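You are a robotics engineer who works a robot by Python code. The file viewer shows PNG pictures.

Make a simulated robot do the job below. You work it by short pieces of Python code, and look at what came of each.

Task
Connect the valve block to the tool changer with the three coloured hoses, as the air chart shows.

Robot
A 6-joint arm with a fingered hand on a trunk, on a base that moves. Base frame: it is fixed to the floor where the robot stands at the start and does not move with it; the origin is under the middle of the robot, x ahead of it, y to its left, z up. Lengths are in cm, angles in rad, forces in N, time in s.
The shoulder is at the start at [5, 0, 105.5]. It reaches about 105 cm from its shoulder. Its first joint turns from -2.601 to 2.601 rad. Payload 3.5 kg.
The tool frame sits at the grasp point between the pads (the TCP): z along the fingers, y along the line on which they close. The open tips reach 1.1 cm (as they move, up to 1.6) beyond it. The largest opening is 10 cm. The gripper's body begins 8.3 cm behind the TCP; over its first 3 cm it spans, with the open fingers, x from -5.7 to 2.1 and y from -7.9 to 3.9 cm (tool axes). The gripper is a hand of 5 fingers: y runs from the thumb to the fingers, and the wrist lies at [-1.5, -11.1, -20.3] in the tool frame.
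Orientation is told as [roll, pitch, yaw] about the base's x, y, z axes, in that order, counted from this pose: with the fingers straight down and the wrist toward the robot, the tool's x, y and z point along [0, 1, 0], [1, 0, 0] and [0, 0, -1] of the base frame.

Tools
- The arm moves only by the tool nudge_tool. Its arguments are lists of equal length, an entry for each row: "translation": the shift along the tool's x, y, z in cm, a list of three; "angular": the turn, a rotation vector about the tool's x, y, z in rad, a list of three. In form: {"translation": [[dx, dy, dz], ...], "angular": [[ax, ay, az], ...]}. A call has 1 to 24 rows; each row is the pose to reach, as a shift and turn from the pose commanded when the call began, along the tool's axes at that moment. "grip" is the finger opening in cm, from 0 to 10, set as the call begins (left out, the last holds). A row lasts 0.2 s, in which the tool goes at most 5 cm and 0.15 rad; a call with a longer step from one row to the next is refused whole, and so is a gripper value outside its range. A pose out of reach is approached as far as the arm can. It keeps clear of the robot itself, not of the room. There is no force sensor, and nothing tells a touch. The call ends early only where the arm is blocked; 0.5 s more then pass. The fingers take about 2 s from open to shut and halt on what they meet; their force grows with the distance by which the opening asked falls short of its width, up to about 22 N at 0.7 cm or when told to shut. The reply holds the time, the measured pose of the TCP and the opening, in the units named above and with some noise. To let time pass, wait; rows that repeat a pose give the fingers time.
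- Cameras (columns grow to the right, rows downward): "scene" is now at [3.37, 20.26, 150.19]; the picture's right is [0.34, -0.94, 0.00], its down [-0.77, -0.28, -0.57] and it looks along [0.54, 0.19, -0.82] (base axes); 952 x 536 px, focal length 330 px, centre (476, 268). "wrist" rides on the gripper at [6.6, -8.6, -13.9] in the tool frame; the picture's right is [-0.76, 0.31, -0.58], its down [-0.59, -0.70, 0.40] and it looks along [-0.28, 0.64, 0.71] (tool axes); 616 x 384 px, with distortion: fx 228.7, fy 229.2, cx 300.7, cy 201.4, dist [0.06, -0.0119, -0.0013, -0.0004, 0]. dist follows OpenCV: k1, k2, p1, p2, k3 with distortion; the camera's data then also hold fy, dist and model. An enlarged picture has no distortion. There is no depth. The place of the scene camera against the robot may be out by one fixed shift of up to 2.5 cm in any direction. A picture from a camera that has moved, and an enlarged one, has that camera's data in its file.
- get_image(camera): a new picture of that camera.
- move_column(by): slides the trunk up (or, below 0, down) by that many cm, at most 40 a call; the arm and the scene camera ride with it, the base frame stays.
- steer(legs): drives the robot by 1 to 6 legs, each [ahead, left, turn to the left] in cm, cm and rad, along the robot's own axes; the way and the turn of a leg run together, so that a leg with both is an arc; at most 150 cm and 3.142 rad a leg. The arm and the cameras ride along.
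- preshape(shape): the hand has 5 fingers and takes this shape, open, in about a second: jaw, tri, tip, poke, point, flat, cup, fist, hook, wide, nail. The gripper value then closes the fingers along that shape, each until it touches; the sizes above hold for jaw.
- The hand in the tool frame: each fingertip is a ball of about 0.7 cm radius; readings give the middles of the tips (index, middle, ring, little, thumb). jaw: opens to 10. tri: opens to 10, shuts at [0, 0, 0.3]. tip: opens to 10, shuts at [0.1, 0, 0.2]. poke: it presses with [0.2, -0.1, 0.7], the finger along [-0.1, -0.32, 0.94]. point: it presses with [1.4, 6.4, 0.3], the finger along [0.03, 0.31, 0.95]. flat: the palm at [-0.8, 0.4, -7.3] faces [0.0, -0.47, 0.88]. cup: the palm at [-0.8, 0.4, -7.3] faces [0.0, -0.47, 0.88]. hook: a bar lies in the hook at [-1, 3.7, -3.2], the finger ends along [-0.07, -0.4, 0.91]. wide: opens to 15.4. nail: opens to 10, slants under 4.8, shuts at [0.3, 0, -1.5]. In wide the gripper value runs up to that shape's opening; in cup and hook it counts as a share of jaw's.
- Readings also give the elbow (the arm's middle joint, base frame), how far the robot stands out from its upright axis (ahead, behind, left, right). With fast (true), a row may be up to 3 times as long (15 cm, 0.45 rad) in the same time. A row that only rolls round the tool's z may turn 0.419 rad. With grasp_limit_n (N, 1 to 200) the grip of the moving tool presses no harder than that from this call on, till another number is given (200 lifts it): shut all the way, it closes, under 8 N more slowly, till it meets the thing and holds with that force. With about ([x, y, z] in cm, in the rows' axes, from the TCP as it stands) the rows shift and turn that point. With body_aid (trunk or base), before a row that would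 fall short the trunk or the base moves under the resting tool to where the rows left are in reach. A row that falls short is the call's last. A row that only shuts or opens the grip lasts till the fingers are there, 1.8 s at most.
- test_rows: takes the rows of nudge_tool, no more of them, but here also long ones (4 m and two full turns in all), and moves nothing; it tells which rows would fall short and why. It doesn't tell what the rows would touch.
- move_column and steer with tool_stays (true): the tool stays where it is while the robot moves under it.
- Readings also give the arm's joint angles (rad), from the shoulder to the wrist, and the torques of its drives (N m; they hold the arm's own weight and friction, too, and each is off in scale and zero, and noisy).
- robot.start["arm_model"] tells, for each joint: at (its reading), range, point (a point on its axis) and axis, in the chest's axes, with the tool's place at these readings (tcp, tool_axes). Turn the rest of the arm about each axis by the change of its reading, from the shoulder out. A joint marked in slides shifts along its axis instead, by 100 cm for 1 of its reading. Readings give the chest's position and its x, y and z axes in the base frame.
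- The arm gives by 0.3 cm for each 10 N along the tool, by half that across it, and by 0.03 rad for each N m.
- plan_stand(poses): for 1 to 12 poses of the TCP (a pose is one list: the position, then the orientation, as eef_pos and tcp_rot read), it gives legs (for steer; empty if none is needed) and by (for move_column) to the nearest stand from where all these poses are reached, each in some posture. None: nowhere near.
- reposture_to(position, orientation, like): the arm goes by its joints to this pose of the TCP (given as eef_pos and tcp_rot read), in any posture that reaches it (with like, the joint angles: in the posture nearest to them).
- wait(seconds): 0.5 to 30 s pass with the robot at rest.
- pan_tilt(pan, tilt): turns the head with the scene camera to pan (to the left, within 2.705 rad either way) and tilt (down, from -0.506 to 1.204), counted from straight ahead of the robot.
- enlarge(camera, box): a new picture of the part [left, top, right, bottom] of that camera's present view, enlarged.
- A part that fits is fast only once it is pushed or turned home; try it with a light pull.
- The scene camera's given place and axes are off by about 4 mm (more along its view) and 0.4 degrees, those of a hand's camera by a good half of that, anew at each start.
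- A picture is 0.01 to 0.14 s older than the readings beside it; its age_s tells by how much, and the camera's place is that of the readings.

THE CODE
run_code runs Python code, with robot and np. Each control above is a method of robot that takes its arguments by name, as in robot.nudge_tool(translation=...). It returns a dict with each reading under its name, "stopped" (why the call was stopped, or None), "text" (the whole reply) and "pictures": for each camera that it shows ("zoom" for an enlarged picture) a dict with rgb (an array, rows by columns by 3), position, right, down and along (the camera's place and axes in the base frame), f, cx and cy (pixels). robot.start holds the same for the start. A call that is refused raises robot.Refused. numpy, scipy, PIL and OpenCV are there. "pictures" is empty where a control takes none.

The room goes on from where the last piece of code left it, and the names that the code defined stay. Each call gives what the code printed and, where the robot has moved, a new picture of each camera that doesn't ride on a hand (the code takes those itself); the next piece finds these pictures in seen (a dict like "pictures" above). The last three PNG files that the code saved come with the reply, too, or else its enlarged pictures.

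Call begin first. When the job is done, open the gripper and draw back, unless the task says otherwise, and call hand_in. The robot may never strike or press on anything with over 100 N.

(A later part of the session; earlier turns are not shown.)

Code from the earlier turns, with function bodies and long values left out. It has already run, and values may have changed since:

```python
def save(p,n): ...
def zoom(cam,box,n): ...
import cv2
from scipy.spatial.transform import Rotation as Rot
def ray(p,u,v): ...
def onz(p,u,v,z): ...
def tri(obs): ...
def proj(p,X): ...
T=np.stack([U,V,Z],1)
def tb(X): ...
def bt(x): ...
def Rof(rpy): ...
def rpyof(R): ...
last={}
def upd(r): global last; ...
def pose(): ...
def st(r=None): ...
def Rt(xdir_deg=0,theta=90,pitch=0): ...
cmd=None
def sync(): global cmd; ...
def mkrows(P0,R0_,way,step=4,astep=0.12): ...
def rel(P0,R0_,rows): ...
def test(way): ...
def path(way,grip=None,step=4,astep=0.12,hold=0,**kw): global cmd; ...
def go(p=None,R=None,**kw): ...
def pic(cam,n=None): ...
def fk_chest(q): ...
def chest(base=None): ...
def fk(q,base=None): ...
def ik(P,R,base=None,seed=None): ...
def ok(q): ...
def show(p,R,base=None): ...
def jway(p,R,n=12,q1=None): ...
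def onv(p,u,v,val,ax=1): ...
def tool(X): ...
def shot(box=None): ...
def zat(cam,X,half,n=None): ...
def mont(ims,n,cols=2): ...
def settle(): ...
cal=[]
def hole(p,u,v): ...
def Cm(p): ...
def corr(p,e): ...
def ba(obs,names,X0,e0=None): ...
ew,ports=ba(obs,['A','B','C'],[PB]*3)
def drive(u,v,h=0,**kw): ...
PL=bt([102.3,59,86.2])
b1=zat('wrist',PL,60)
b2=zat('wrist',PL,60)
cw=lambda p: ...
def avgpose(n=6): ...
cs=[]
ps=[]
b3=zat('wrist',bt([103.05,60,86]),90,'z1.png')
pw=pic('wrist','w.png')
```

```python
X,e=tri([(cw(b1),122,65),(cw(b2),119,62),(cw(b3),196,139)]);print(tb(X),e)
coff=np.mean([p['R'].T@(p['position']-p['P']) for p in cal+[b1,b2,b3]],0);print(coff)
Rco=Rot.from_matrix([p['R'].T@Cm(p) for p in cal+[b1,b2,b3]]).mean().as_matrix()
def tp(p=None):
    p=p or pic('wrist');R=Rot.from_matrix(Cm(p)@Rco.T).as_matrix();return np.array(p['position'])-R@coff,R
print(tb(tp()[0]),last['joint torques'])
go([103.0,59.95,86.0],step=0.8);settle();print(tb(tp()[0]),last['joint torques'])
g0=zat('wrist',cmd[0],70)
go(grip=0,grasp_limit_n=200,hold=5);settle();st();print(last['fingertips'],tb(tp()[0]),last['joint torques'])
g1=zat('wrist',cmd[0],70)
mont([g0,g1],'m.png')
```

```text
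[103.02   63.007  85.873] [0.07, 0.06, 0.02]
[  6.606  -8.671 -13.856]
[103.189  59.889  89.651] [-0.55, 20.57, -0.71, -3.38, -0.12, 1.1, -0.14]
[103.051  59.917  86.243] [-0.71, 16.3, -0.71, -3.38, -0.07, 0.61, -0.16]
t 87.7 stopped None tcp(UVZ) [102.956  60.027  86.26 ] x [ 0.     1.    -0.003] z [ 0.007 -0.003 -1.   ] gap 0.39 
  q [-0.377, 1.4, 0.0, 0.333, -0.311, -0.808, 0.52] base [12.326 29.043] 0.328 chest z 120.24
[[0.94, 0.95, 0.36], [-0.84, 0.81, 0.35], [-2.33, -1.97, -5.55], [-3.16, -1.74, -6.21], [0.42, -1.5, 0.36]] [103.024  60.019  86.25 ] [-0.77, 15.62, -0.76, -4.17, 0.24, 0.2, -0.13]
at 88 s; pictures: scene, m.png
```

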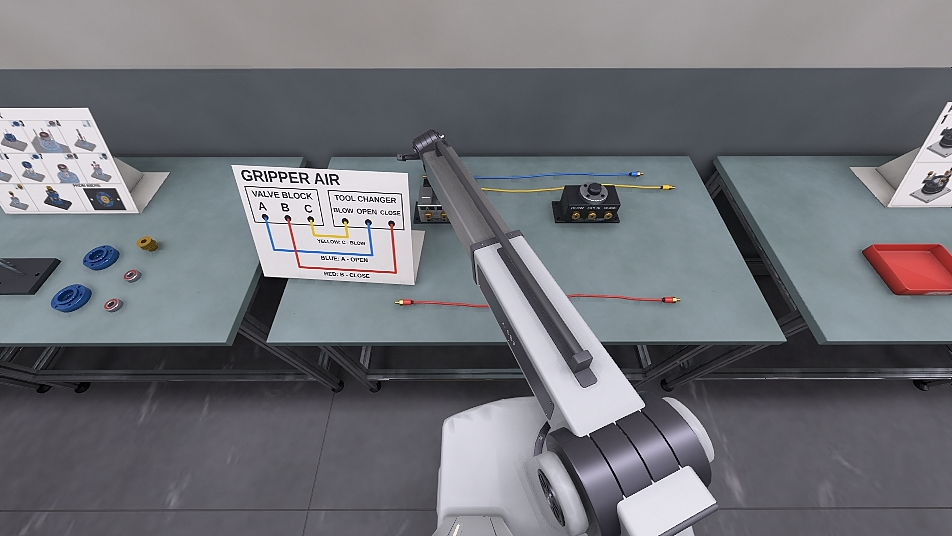

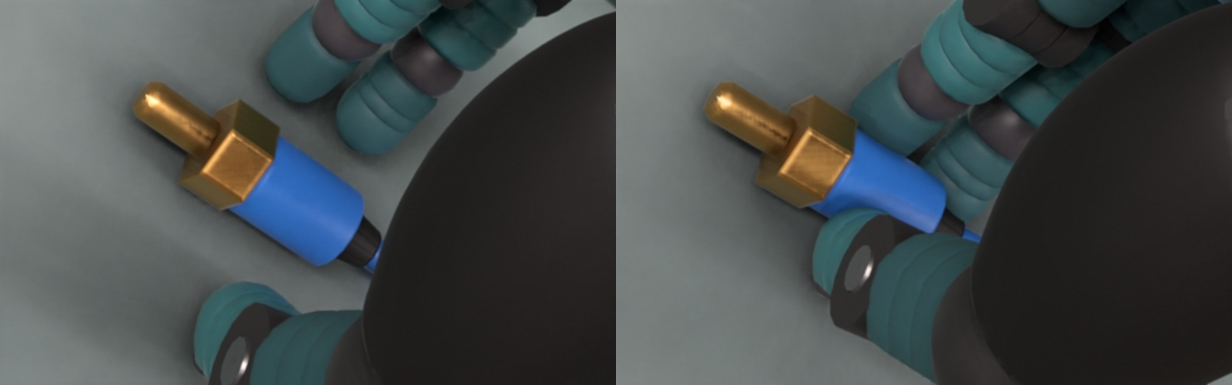

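```python
go([102,59.5,90],step=1);settle()
g2=zat('wrist',cmd[0],70)
go([101,52,101],step=2.5);settle();st();print(last['fingertips'])
g3=zat('wrist',cmd[0],70)
mont([g2,g3],'m.png')
```

```text
t 92.0 stopped None tcp(UVZ) [100.993  52.01  101.19 ] x [-0.003  1.     0.001] z [ 0.001  0.001 -1.   ] gap 0.32 
  q [-0.288, 1.585, 0.0, 0.278, -0.204, -0.967, 0.349] base [12.317 29.046] 0.328 chest z 120.28
[[0.87, 0.92, 0.28], [-0.58, 0.71, 0.53], [-2.33, -1.97, -5.55], [-3.18, -1.72, -6.28], [0.23, -1.57, 0.27]]
at 92 s; pictures: scene, m.png
```

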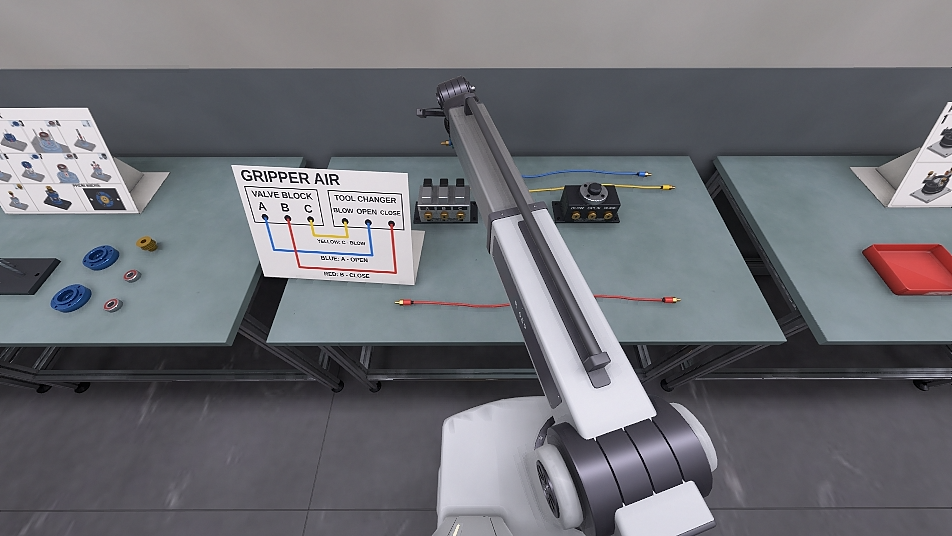

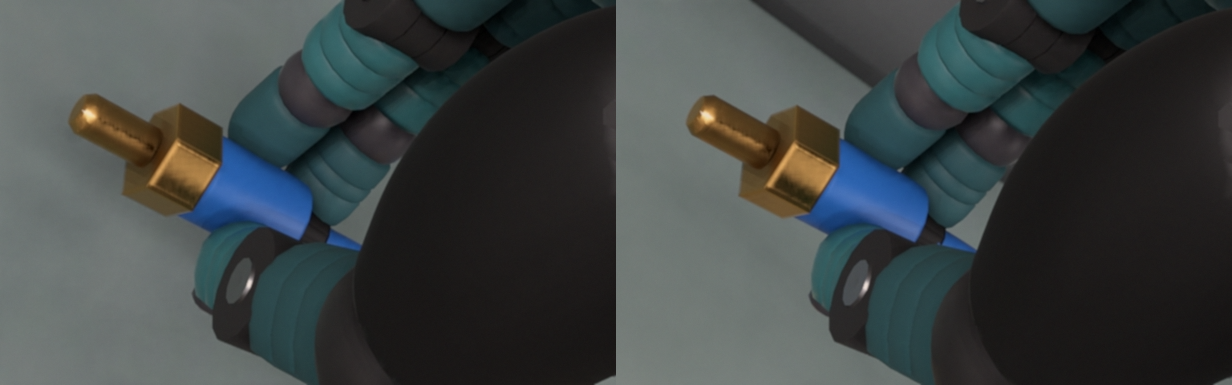

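```python
w=[(bt(p),Rt(90,90)) for p in [[98,38,115],[92,36,132],[82,36,138]]]
for P,R in w: print([ (q.round(2),ok(q)) for q in ik(P,R) if q[5]<0])
path(w,step=2.5);settle();st()
g3=zat('wrist',cmd[0],70,'z1.png');pw=pic('wrist','w.png')
```

```text
[(array([-0.11,  1.78,  0.  ,  0.24, -0.07, -1.14,  0.12]), True)]
[(array([-0.09,  2.04,  0.  ,  0.23, -0.05, -1.39,  0.08]), True)]
[(array([-0.11,  2.19,  0.  ,  0.18, -0.06, -1.54,  0.09]), True)]
t 97.8 stopped None tcp(UVZ) [ 81.812  35.727 137.87 ] x [-0.003  1.     0.001] z [ 0.001  0.001 -1.   ] gap 0.05 
  q [-0.098, 2.185, 0.0, 0.18, -0.054, -1.539, 0.079] base [12.317 29.046] 0.328 chest z 120.25
at 98 s; pictures: scene, z1.png, w.png
```

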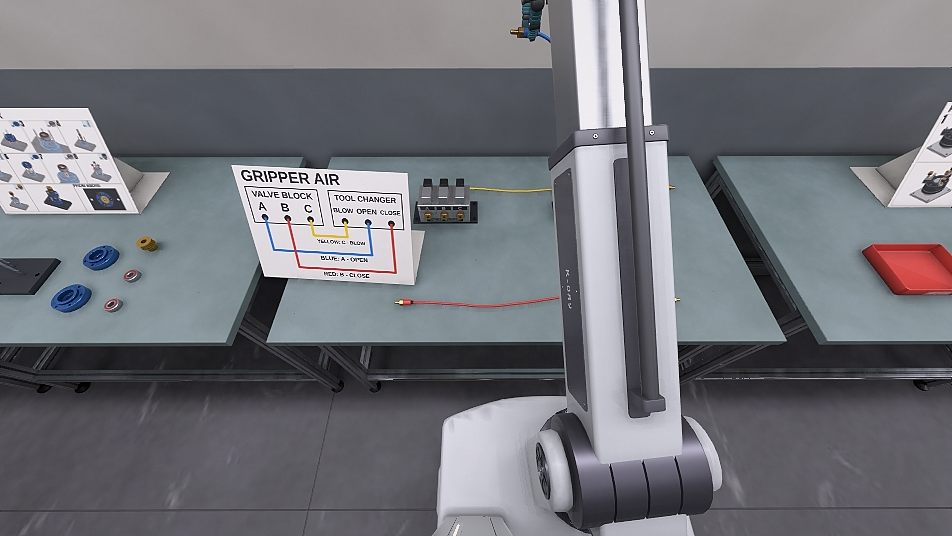

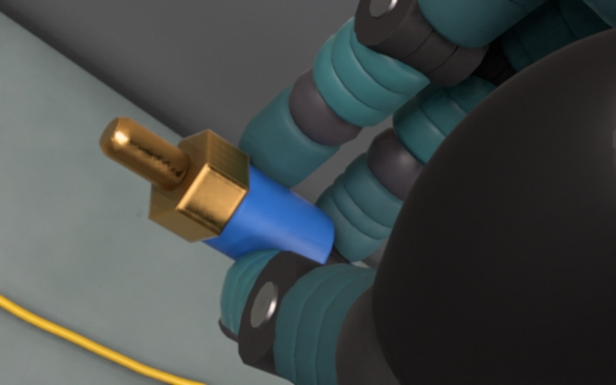

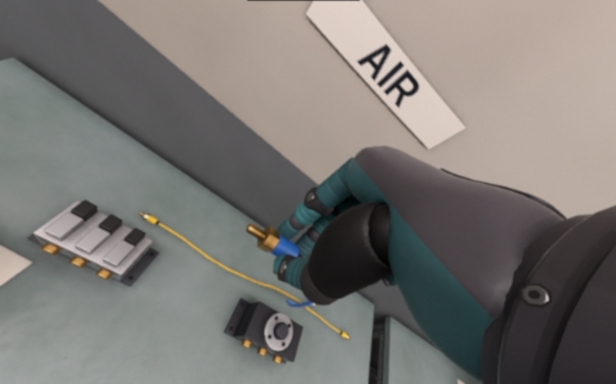

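```python
a=zoom('wrist',[220,260,400,384],'z1.png')
b=zoom('scene',[480,0,600,70],'z2.png')
print(last['fingertips'])
for uv in [(288,302),(310,303)]: print(tb(onz(cw(pw),*uv,85.4)))
```

```text
[[1.02, 0.93, 0.2], [-1.03, 0.63, 0.54], [-2.33, -1.97, -5.55], [-3.18, -1.72, -6.28], [0.05, -1.44, 0.37]]
[96.388  6.165 85.4  ]
[99.759 -1.822 85.4  ]
at 99 s; pictures: z1.png, z2.png
```

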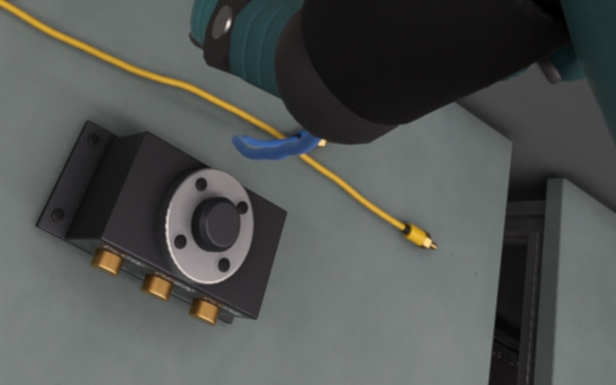

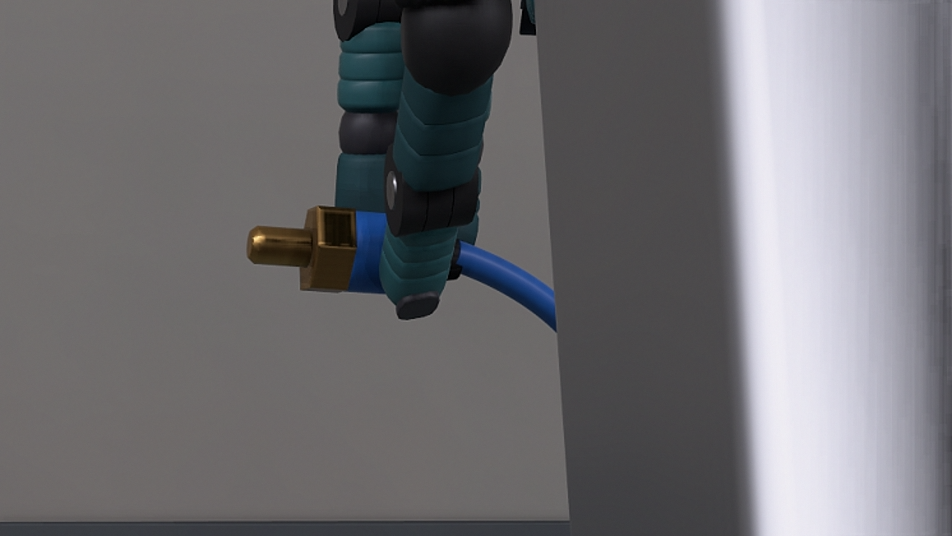

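```python
w=[(bt(p),Rt(90,90)) for p in [[88,42,142],[87,45,149]]]
for P,R in w: print([ (q.round(2),ok(q)) for q in ik(P,R) if q[5]<0])
path(w,step=1.2);settle();st();print(last['fingertips'])
pw=pic('wrist');a=zoom('wrist',[180,200,400,384],'z1.png')
```

```text
[(array([-0.2 ,  2.18,  0.  ,  0.26, -0.12, -1.54,  0.16]), True)]
[(array([-0.25,  2.25,  0.  ,  0.3 , -0.15, -1.62,  0.19]), True)]
t 103.7 stopped None tcp(UVZ) [ 87.088  44.776 149.01 ] x [-0.003  1.     0.001] z [ 0.001  0.001 -1.   ] gap 0.0 
  q [-0.239, 2.253, 0.0, 0.298, -0.14, -1.618, 0.185] base [12.317 29.046] 0.328 chest z 120.26
[[0.69, 0.49, 0.14], [-0.97, -0.32, 0.07], [-2.3, -1.89, -5.46], [-3.25, -1.82, -6.21], [0.04, 0.02, 0.06]]
at 104 s; pictures: scene, z1.png
```

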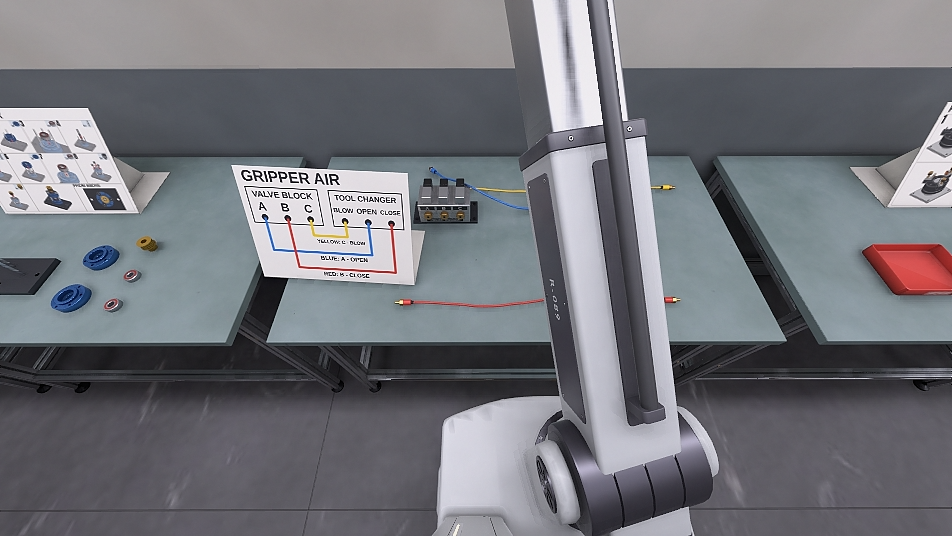

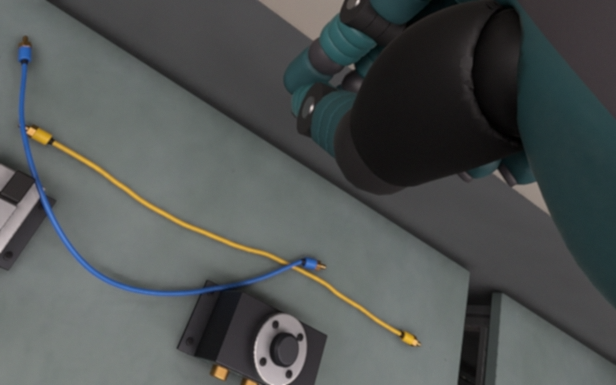

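```python
a_=cw(a)
for n,uv in [('Ltip',(25,37)),('Lboot',(25,64)),('h',(27,150)),('h',(55,220)),('h',(100,275)),('h',(160,294)),('h',(230,285)),('Rboot',(302,263)),('Rtip',(326,267)),('yLtip',(26,128)),('yRtip',(421,345))]: print(n,tb(onz(a_,*uv,85.6)))
go([90,42,112],Rt(90,90),grip=4);settle();st()
pw=pic('wrist','w.png')
a=zat('wrist',bt([100,56,86]),110,'z1.png')
```

```text
Ltip [107.355  61.612  85.6  ]
Lboot [104.104  59.208  85.6  ]
h [94.664 51.947 85.6  ]
h [88.996 43.895 85.6  ]
h [85.733 35.202 85.6  ]
h [86.681 26.675 85.6  ]
h [91.4  17.47 85.6 ]
Rboot [98.839  6.958 85.6  ]
Rtip [100.105   2.312  85.6  ]
yLtip [96.946 53.773 85.6  ]
yRtip [ 96.488 -21.152  85.6  ]
t 106.7 stopped None tcp(UVZ) [ 90.163  41.841 112.16 ] x [-0.003  1.     0.001] z [ 0.001  0.001 -1.   ] gap 3.97 
  q [-0.182, 1.761, 0.0, 0.161, -0.117, -1.124, 0.195] base [12.317 29.046] 0.328 chest z 120.25
at 107 s; pictures: scene, w.png, z1.png
```

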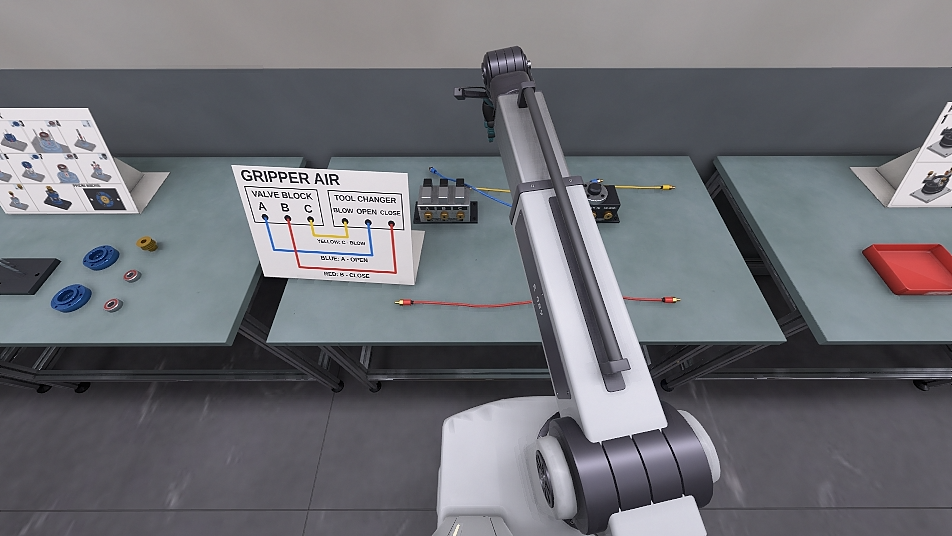

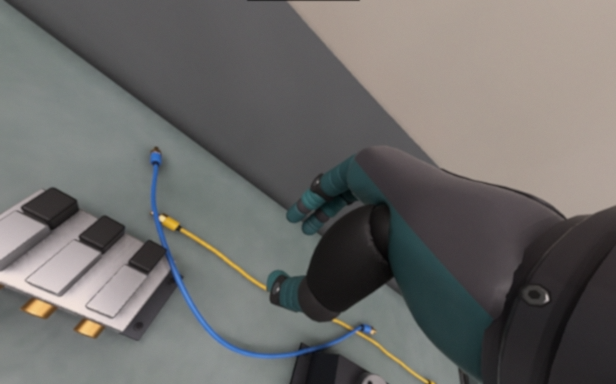

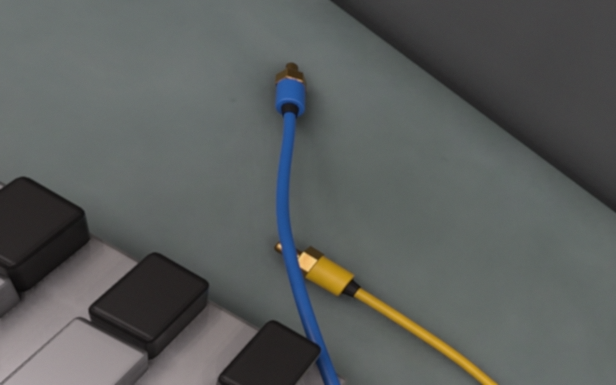

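```python
def mask(p,col):
    im=p['rgb'].astype(float);R_,G_,B_=im[...,0],im[...,1],im[...,2]
    if col=='blue': return (B_>R_*1.6)&(B_>G_*1.3)&(B_>50)
    if col=='red': return (R_>G_*1.9)&(R_>B_*1.9)&(R_>60)&(G_<B_*1.4+8)
    if col=='yellow': return (R_>B_*2.2)&(G_>R_*0.72)&(R_>70)
def cloud(p,m,z):
    vv,uu=np.nonzero(m);uu=uu+.5;vv=vv+.5
    if p.get('dist') is not None:
        K=np.array([[p['f'],0,p['cx']],[0,p['fy'],p['cy']],[0,0,1.]]);xy=cv2.undistortPoints(np.stack([uu,vv],1)[:,None].astype(float),K,np.array(p['dist'],float))[:,0]
    else: xy=np.stack([(uu-p['cx'])/p['f'],(vv-p['cy'])/p['f']],1)
    d=np.c_[xy,np.ones(len(xy))]@Cm(p).T;o=np.array(p['position']);X=o+d*((z-o[2])/d[:,2])[:,None]
    return X@T
go([92,28,104],Rt(90,90));settle();h1=cw(pic('wrist'))
go([76,26,104],Rt(90,90));settle();h2=cw(pic('wrist'))
for v in (44,40,36,32,28,24):
    o=[]
    for z in (85,86,87,88,89):
        r_=[]
        for h in (h1,h2):
            c=cloud(h,mask(h,'blue'),z);s=c[(abs(c[:,1]-v)<0.5)&(c[:,0]<100)&(c[:,0]>75)];r_.append(np.median(s[:,0]) if len(s) else np.nan)
        o.append(np.round(r_,2))
    print(v,*o)
mont([h1,h2],'m.png')
```

```text
44 [87.65 92.24] [87.65 91.67] [87.62 91.08] [87.62 90.55] [87.62 90.  ]
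40 [86.38 90.23] [86.33 89.66] [86.28 89.05] [86.25 88.47] [86.2  87.89]
36 [85.78 88.69] [85.72 88.05] [85.64 87.46] [85.59 86.87] [85.51 86.27]
32 [85.93 87.8 ] [85.86 87.21] [85.79 86.6 ] [85.73 85.98] [85.66 85.38]
28 [86.71 87.87] [86.66 87.29] [86.6  86.68] [86.57 86.11] [86.53 85.5 ]
24 [88.09 88.84] [88.06 88.29] [88.09 87.76] [88.07 87.22] [88.08 86.67]
at 111 s; pictures: scene, m.png
```

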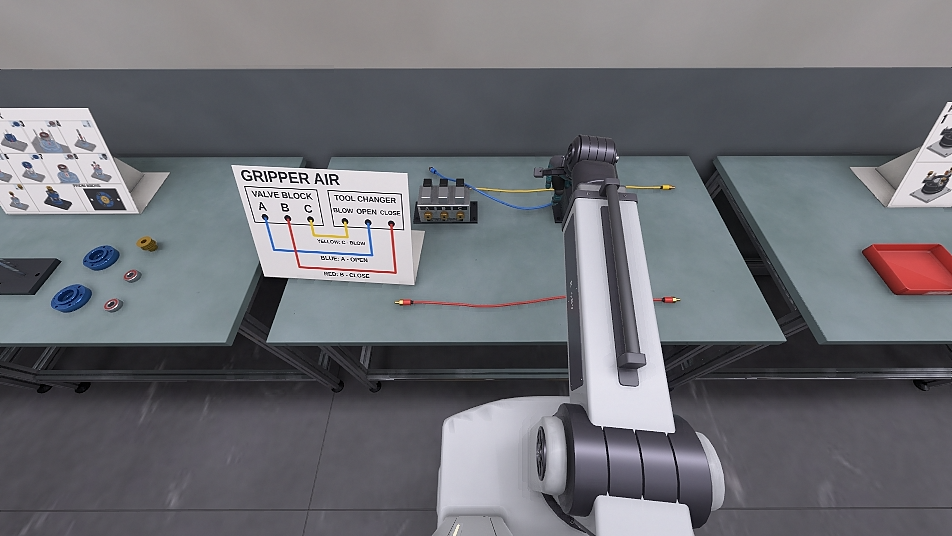

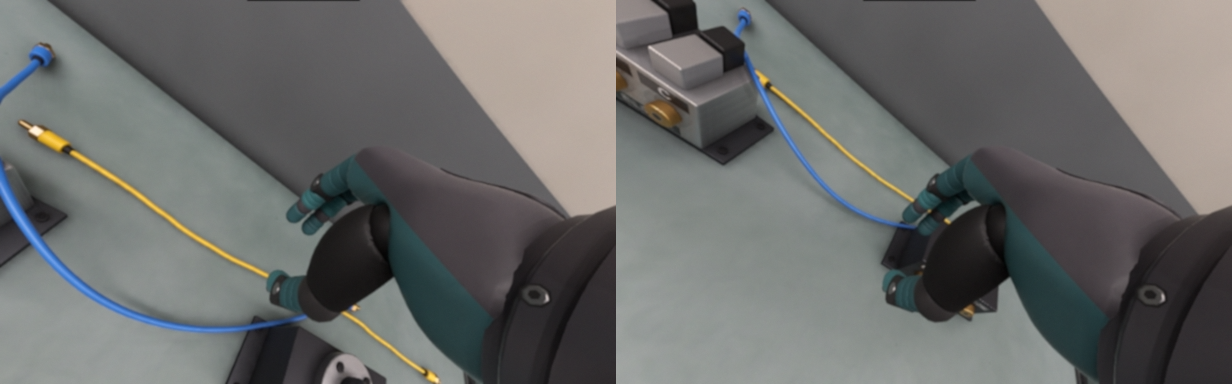

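```python
upd(robot.pan_tilt(pan=-2.7,tilt=0.9));pic('scene','a.png')
upd(robot.pan_tilt(pan=0,tilt=1.0))
upd(robot.preshape(shape='jaw'))
go([85.6,34.5,97],Rt(90,90),grip=6)
go([85.6,34.5,86.9],step=2);settle();st()
h1=pic('wrist')
go(grip=0,grasp_limit_n=10,hold=6);settle();print(last['fingertips'])
h2=pic('wrist');mont([h1,h2],'m.png')
```

```text
t 121.5 stopped None tcp(UVZ) [86.031 34.345 87.01 ] x [ 0.     1.    -0.001] z [ 0.001 -0.001 -1.   ] gap 5.9 
  q [-0.07, 1.349, 0.0, 0.113, -0.063, -0.707, 0.103] base [12.317 29.046] 0.328 chest z 120.26
[[0.62, 0.59, 0.23], [-1.13, 0.24, 0.23], [-2.72, -0.04, 0.12], [-4.42, 0.18, -1.33], [0.05, -0.19, 0.16]]
at 126 s; pictures: scene, a.png, m.png
```

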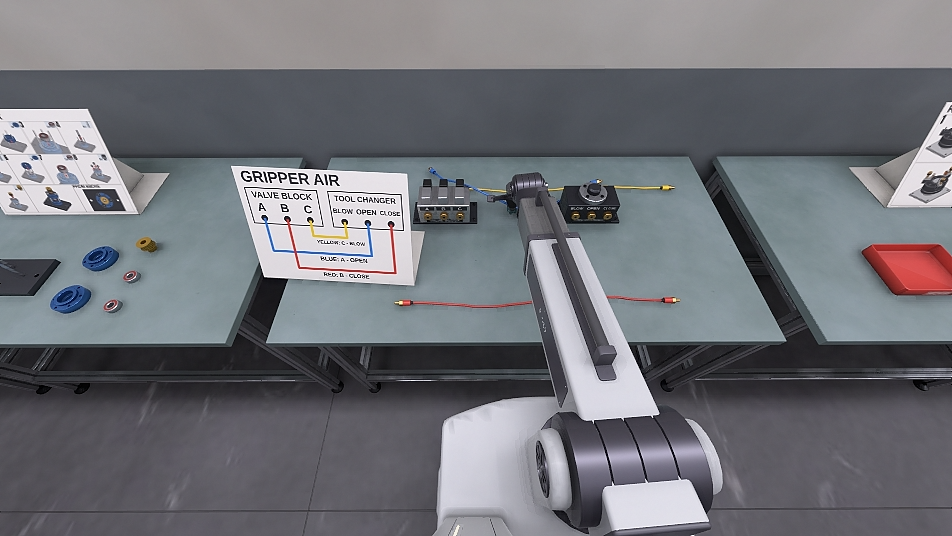

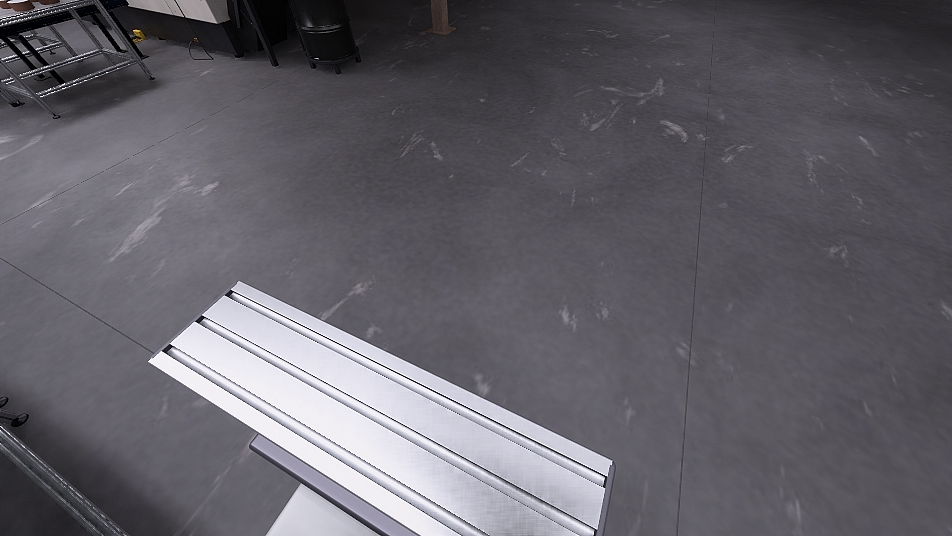

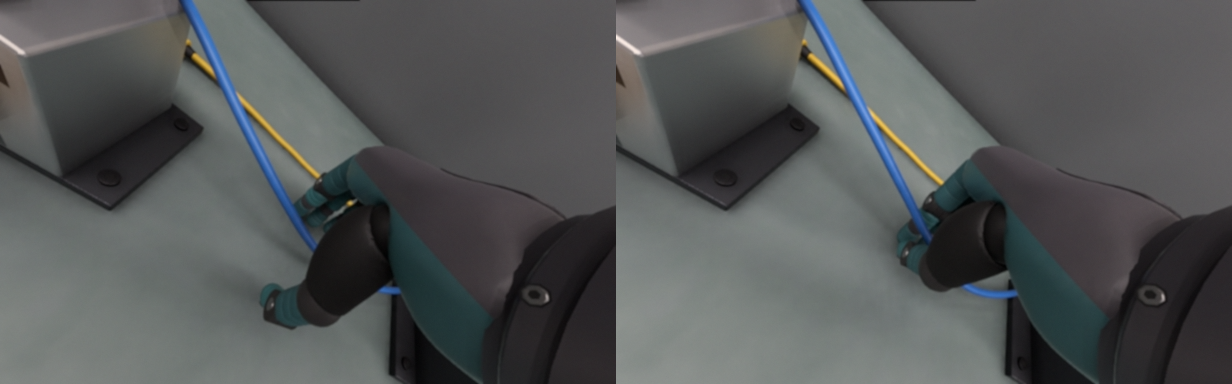

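```python
go([84,34,98],step=1.5);go([72,33,104],step=1.5);settle();st()
h1=pic('wrist','w.png');zz=zat('scene',bt([88,35,88]),120,'z1.png')
```

```text
!! off 4.93 0.005 None
t: 129.8
eef_pos: [61.61, 56.26, 102.05]
tcp_rot: [-0.002, 0.005, 0.331]
finger_gap: 0.01
shape: jaw
fingertips: [[0.62, 0.59, 0.23], [-1.13, 0.24, 0.23], [-2.72, -0.04, 0.12], [-4.28, 0.2, -1.23], [0.05, -0.19, 0.16]]
joint angles: [-0.061, 1.614, 0.0, 0.003, -0.044, -0.974, 0.072]
joint torques: [-0.34, 13.28, -0.61, 0.92, 0.14, 1.03, -0.23]
elbow: [42.64, 47.38, 122.05]
out of reach, approached as far as the arm can: row 7 (row 7: joint 3 at its end (1 is at the shoulder); short by 1.6 cm and 0.0 rad)
joints allow a turn about the tool's z of: [1.92, -1.396]
trunk travel left (down, up): [-69.8, 1.2]
robot x, y, heading: [2.24, 31.47, 0.328]
stands out: [68.4, 31.6, 31.0, 31.5]
chest position: [2.05, 31.39, 120.25]
chest axes: [[0.9465, 0.3226, 0.0008], [-0.3226, 0.9465, -0.0007], [-0.001, 0.0004, 1.0]]
head pan, tilt: [0.0, 0.998]
t 130.3 stopped None tcp(UVZ) [ 76.557  33.257 102.04 ] x [-0.001  1.    -0.002] z [-0.006 -0.002 -1.   ] gap 0.01 
  q [-0.059, 1.614, 0.0, 0.005, -0.042, -0.976, 0.07] base [12.317 29.046] 0.328 chest z 120.26
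at 130 s; pictures: scene, w.png, z1.png
```

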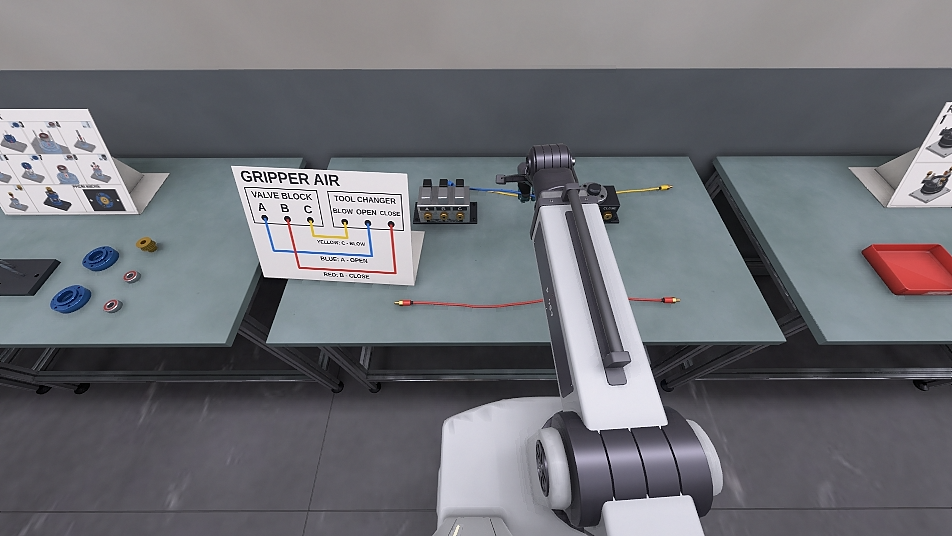

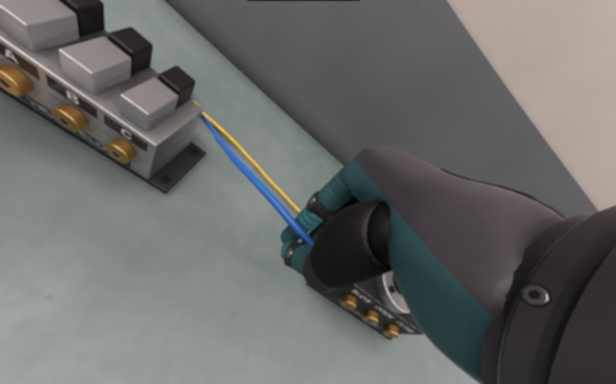

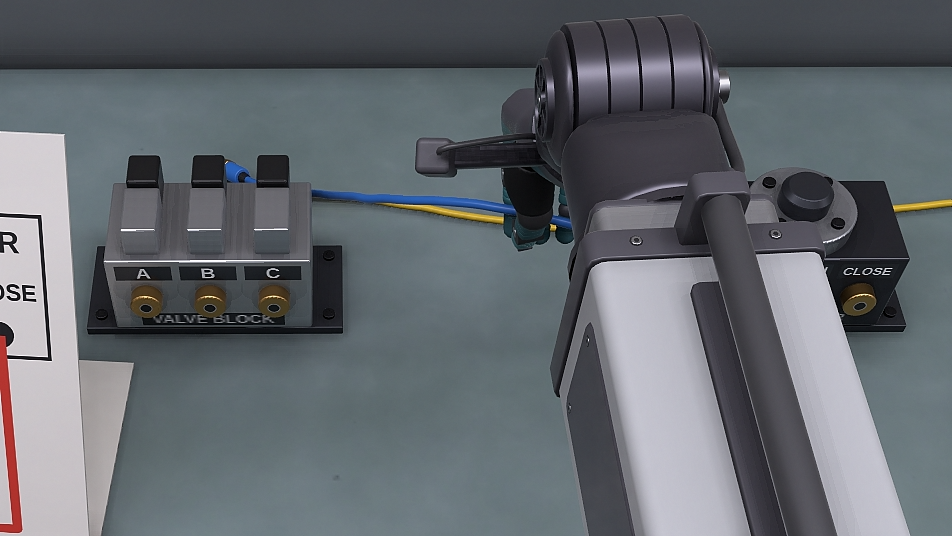

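```python
go([84,35,112],step=1.5);go([82,35,116],step=1.5);settle();st()
h1=pic('wrist','w.png');zz=zat('scene',bt([88,35,95]),120,'z1.png')
```

```text
t 134.3 stopped None tcp(UVZ) [ 82.012  35.109 116.1  ] x [-0.001  1.    -0.002] z [-0.006 -0.002 -1.   ] gap 0.01 
  q [-0.087, 1.861, 0.0, 0.084, -0.054, -1.222, 0.087] base [12.317 29.046] 0.328 chest z 120.26
at 135 s; pictures: scene, w.png, z1.png
```

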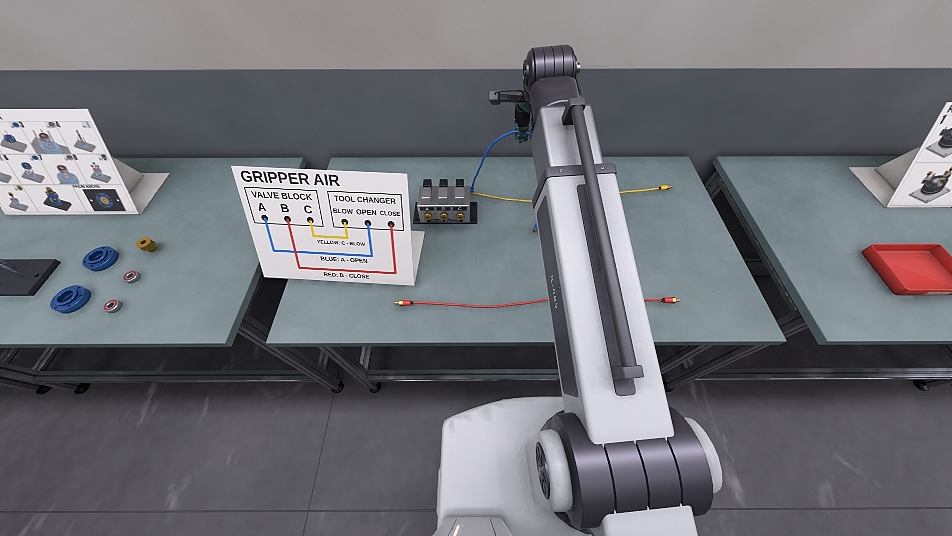

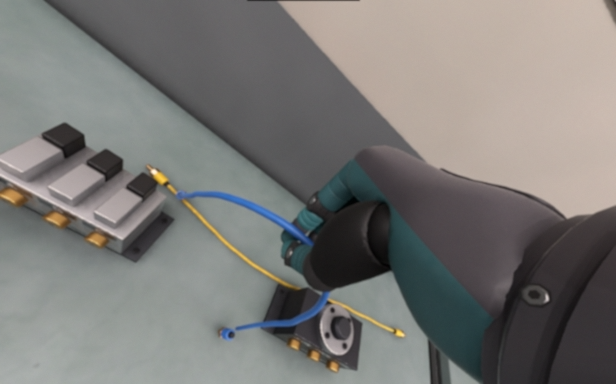

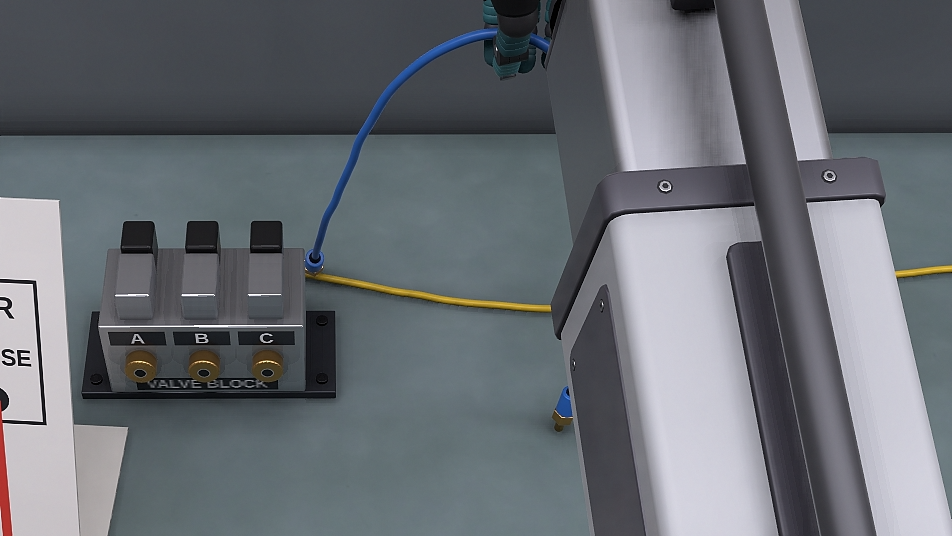

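```python
go([86,33,124],step=1.0);upd(robot.wait(seconds=2));st()
h1=pic('wrist','w.png');zz=zat('scene',bt([88,35,100]),130,'z1.png')
```

```text
t 141.3 stopped None tcp(UVZ) [ 85.925  32.891 123.98 ] x [-0.001  1.    -0.002] z [-0.006 -0.002 -1.   ] gap 0.01 
  q [-0.044, 1.967, 0.0, 0.147, -0.026, -1.326, 0.04] base [12.317 29.046] 0.328 chest z 120.25
at 142 s; pictures: scene, w.png, z1.png
```

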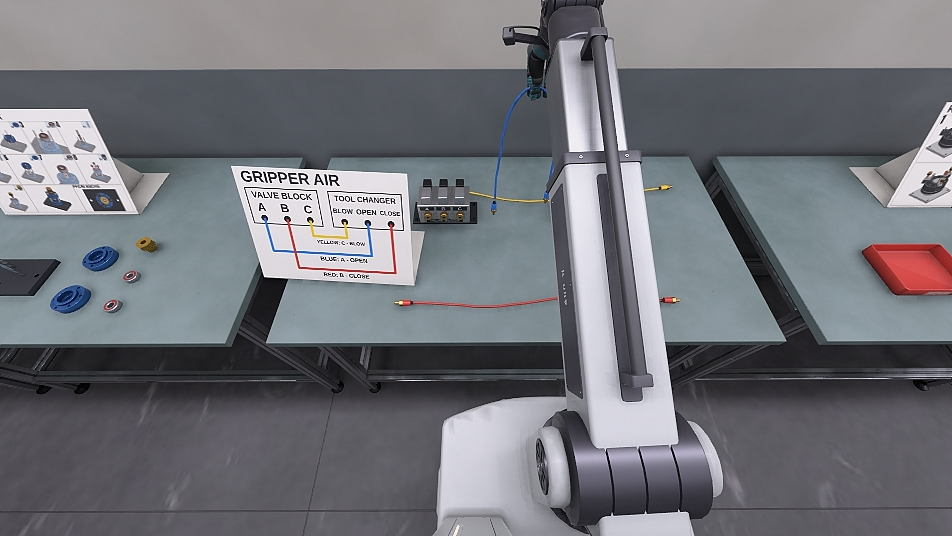

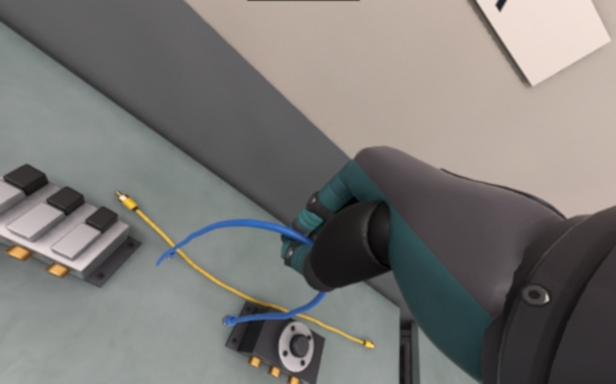

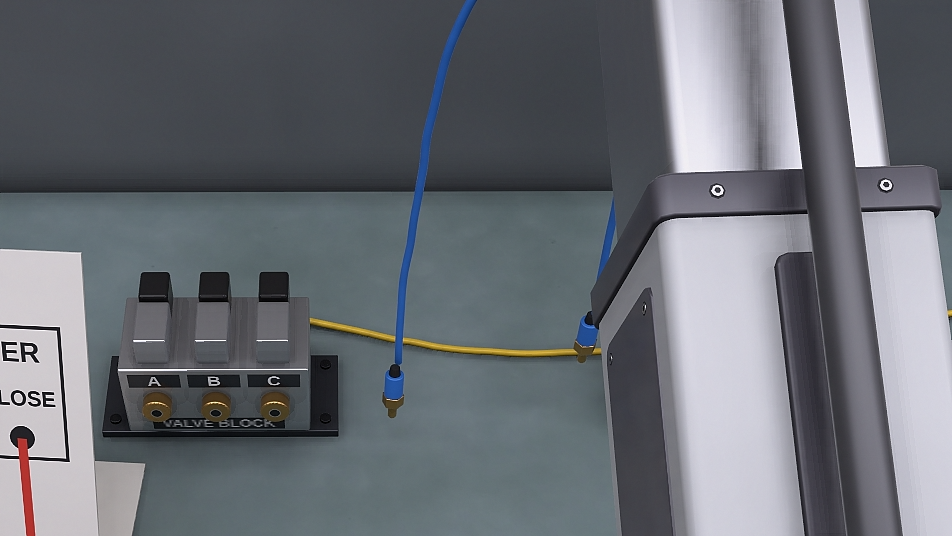

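```python
go([76,32,125],step=1.0)
drive(-14,25,tool_stays=True)
upd(robot.wait(seconds=2))
w=[(bt([76-33*np.sin(a),31,87+35*np.cos(a)]),Rt(90,90)) for a in np.radians([15,30,45])]
for P,R in w: print(tb(P),[ (q.round(2),ok(q)) for q in ik(P,R) if q[5]<0])
path(w,step=1.5);settle();st()
h1=pic('wrist','w.png')
```

```text
t 153.9 stopped None tcp(UVZ) [ 75.514  31.69  124.94 ] x [ 0.003  1.    -0.003] z [-0.005 -0.003 -1.   ] gap 0.01 
  q [-0.077, 1.897, 0.0, 0.305, -0.047, -1.258, 0.075] base [-14.62   24.869] 0.327 chest z 120.23
[ 67.459  31.    120.807] [(array([-0.08,  1.88,  0.  ,  0.21, -0.05, -1.23,  0.07]), True)]
[ 59.5    31.    117.311] [(array([-0.09,  1.86,  0.  ,  0.13, -0.05, -1.22,  0.08]), True)]
[ 52.665  31.    111.749] [(array([-0.1 ,  1.8 ,  0.  ,  0.05, -0.06, -1.15,  0.1 ]), True)]
t 161.8 stopped None tcp(UVZ) [ 52.66   31.041 112.   ] x [ 0.003  1.    -0.003] z [-0.005 -0.003 -1.   ] gap 0.01 
  q [-0.096, 1.799, 0.0, 0.049, -0.061, -1.162, 0.099] base [-14.62   24.869] 0.327 chest z 120.29
at 162 s; pictures: scene, w.png
```

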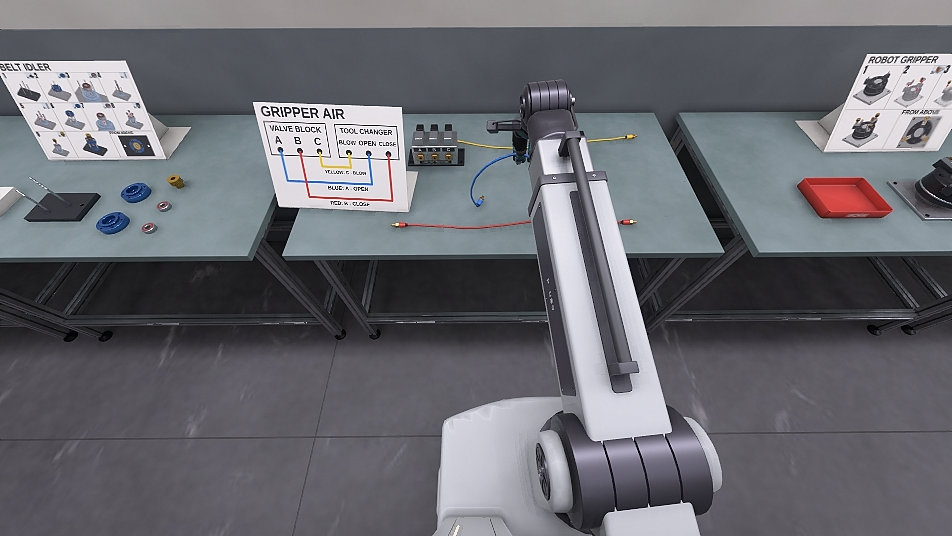

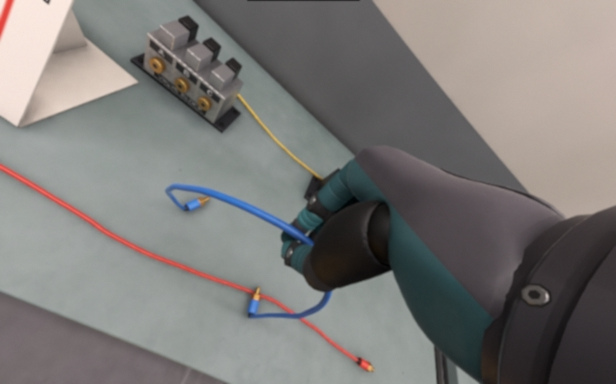

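```python
path([(bt([58,31,120]),Rt(90,90)),(bt([62,32,126]),Rt(90,90)),(bt([72,33,126]),Rt(90,90))],step=1.2)
drive(-4,25,tool_stays=True)
go([85,33,126],step=1.0);upd(robot.wait(seconds=3))
h1=pic('wrist');z_1=zat('scene',bt([80,35,100]),130,'z1.png')
path([(bt([83,33,121]),Rt(90,90)),(bt([77,33,116]),Rt(90,90)),(bt([70,32,111]),Rt(90,90))],step=1.0);settle();st()
h2=pic('wrist');mont([h1,h2],'m.png')
```

```text
t 172.1 stopped None tcp(UVZ) [ 71.851  32.818 126.15 ] x [ 0.005  1.    -0.003] z [ 0.003 -0.003 -1.   ] gap 0.01 
  q [-0.112, 1.981, 0.0, 0.176, -0.068, -1.337, 0.103] base [-4.021 25.076] 0.326 chest z 120.25
t 185.5 stopped None tcp(UVZ) [ 70.009  32.159 110.96 ] x [-0.005  1.    -0.002] z [-0.004 -0.002 -1.   ] gap 0.01 
  q [-0.101, 1.756, 0.0, 0.113, -0.061, -1.117, 0.098] base [-4.021 25.076] 0.326 chest z 120.26
at 186 s; pictures: scene, z1.png, m.png
```

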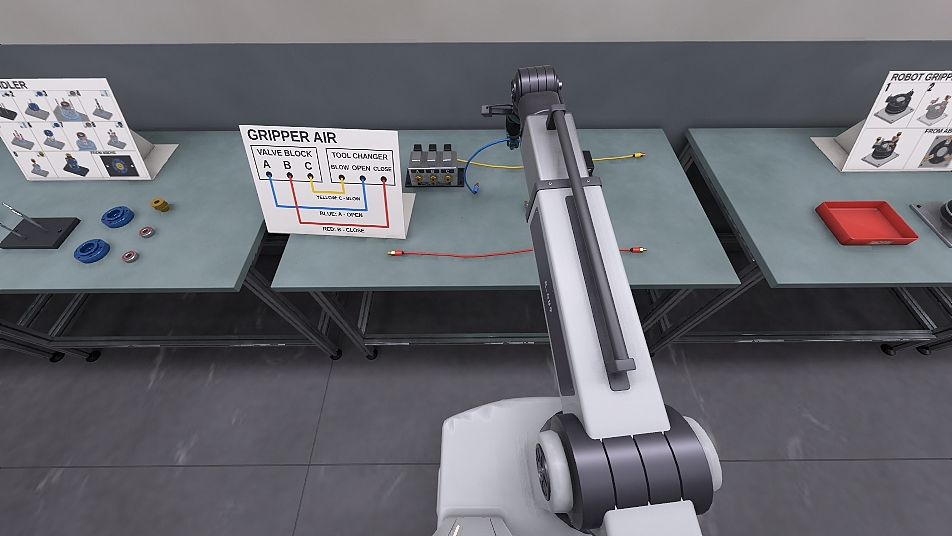

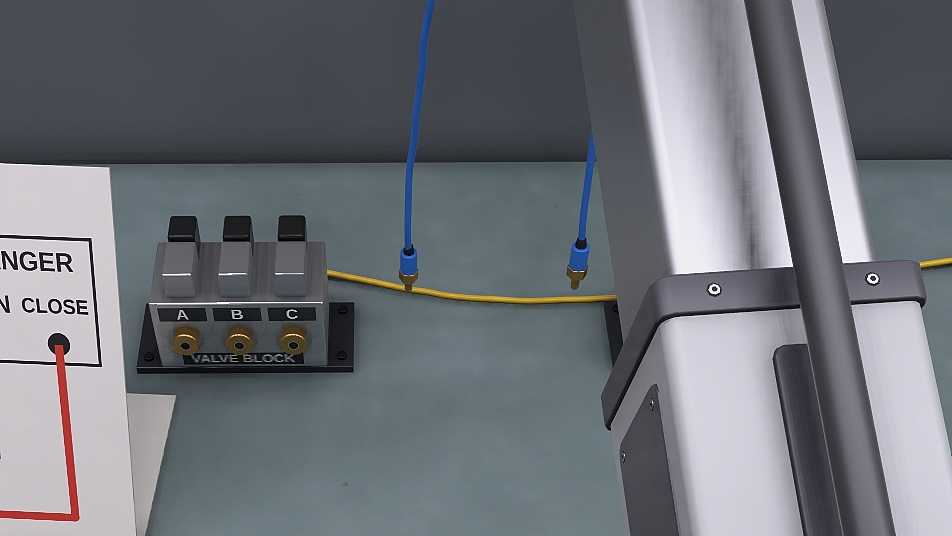

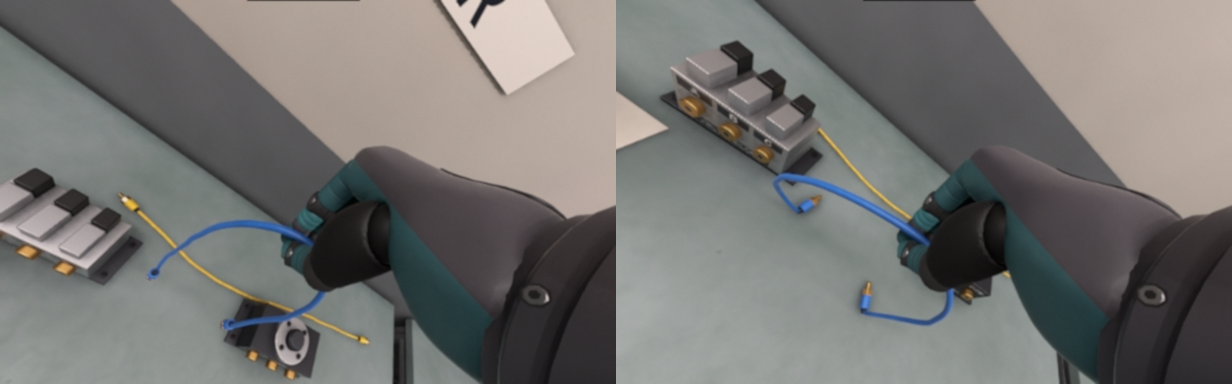

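```python
drive(-18,25,tool_stays=True)
w=[(bt(p),Rt(90,90)) for p in [[60,31,104],[53,31,96],[49,31,88.0]]]
for P,R in w: print(tb(P),[ (q.round(2),ok(q)) for q in ik(P,R) if q[5]<0])
path(w,step=1.2);settle();st()
h1=pic('wrist')
go(grip=4,hold=5);go([49,31,100],step=2);settle()
h2=pic('wrist');mont([h1,h2],'m.png')
```

```text
t 189.5 stopped None tcp(UVZ) [ 70.175  32.028 110.89 ] x [-0.003  1.    -0.002] z [-0.004 -0.002 -1.   ] gap 0.01 
  q [-0.082, 1.723, 0.0, 0.251, -0.051, -1.08, 0.08] base [-17.835  24.988] 0.326 chest z 120.27
[ 60.  31. 104.] [(array([-0.08,  1.64,  0.  ,  0.14, -0.06, -0.99,  0.09]), True)]
[53. 31. 96.] [(array([-0.09,  1.5 ,  0.  ,  0.07, -0.07, -0.86,  0.11]), True)]
[49. 31. 88.] [(array([-0.1 ,  1.34,  0.  ,  0.04, -0.09, -0.7 ,  0.14]), True)]
t 196.3 stopped None tcp(UVZ) [48.992 31.039 87.9  ] x [-0.003  1.    -0.002] z [-0.003 -0.002 -1.   ] gap 0.01 
  q [-0.096, 1.342, 0.0, 0.045, -0.08, -0.702, 0.129] base [-17.835  24.988] 0.326 chest z 120.22
at 201 s; pictures: scene, m.png
```

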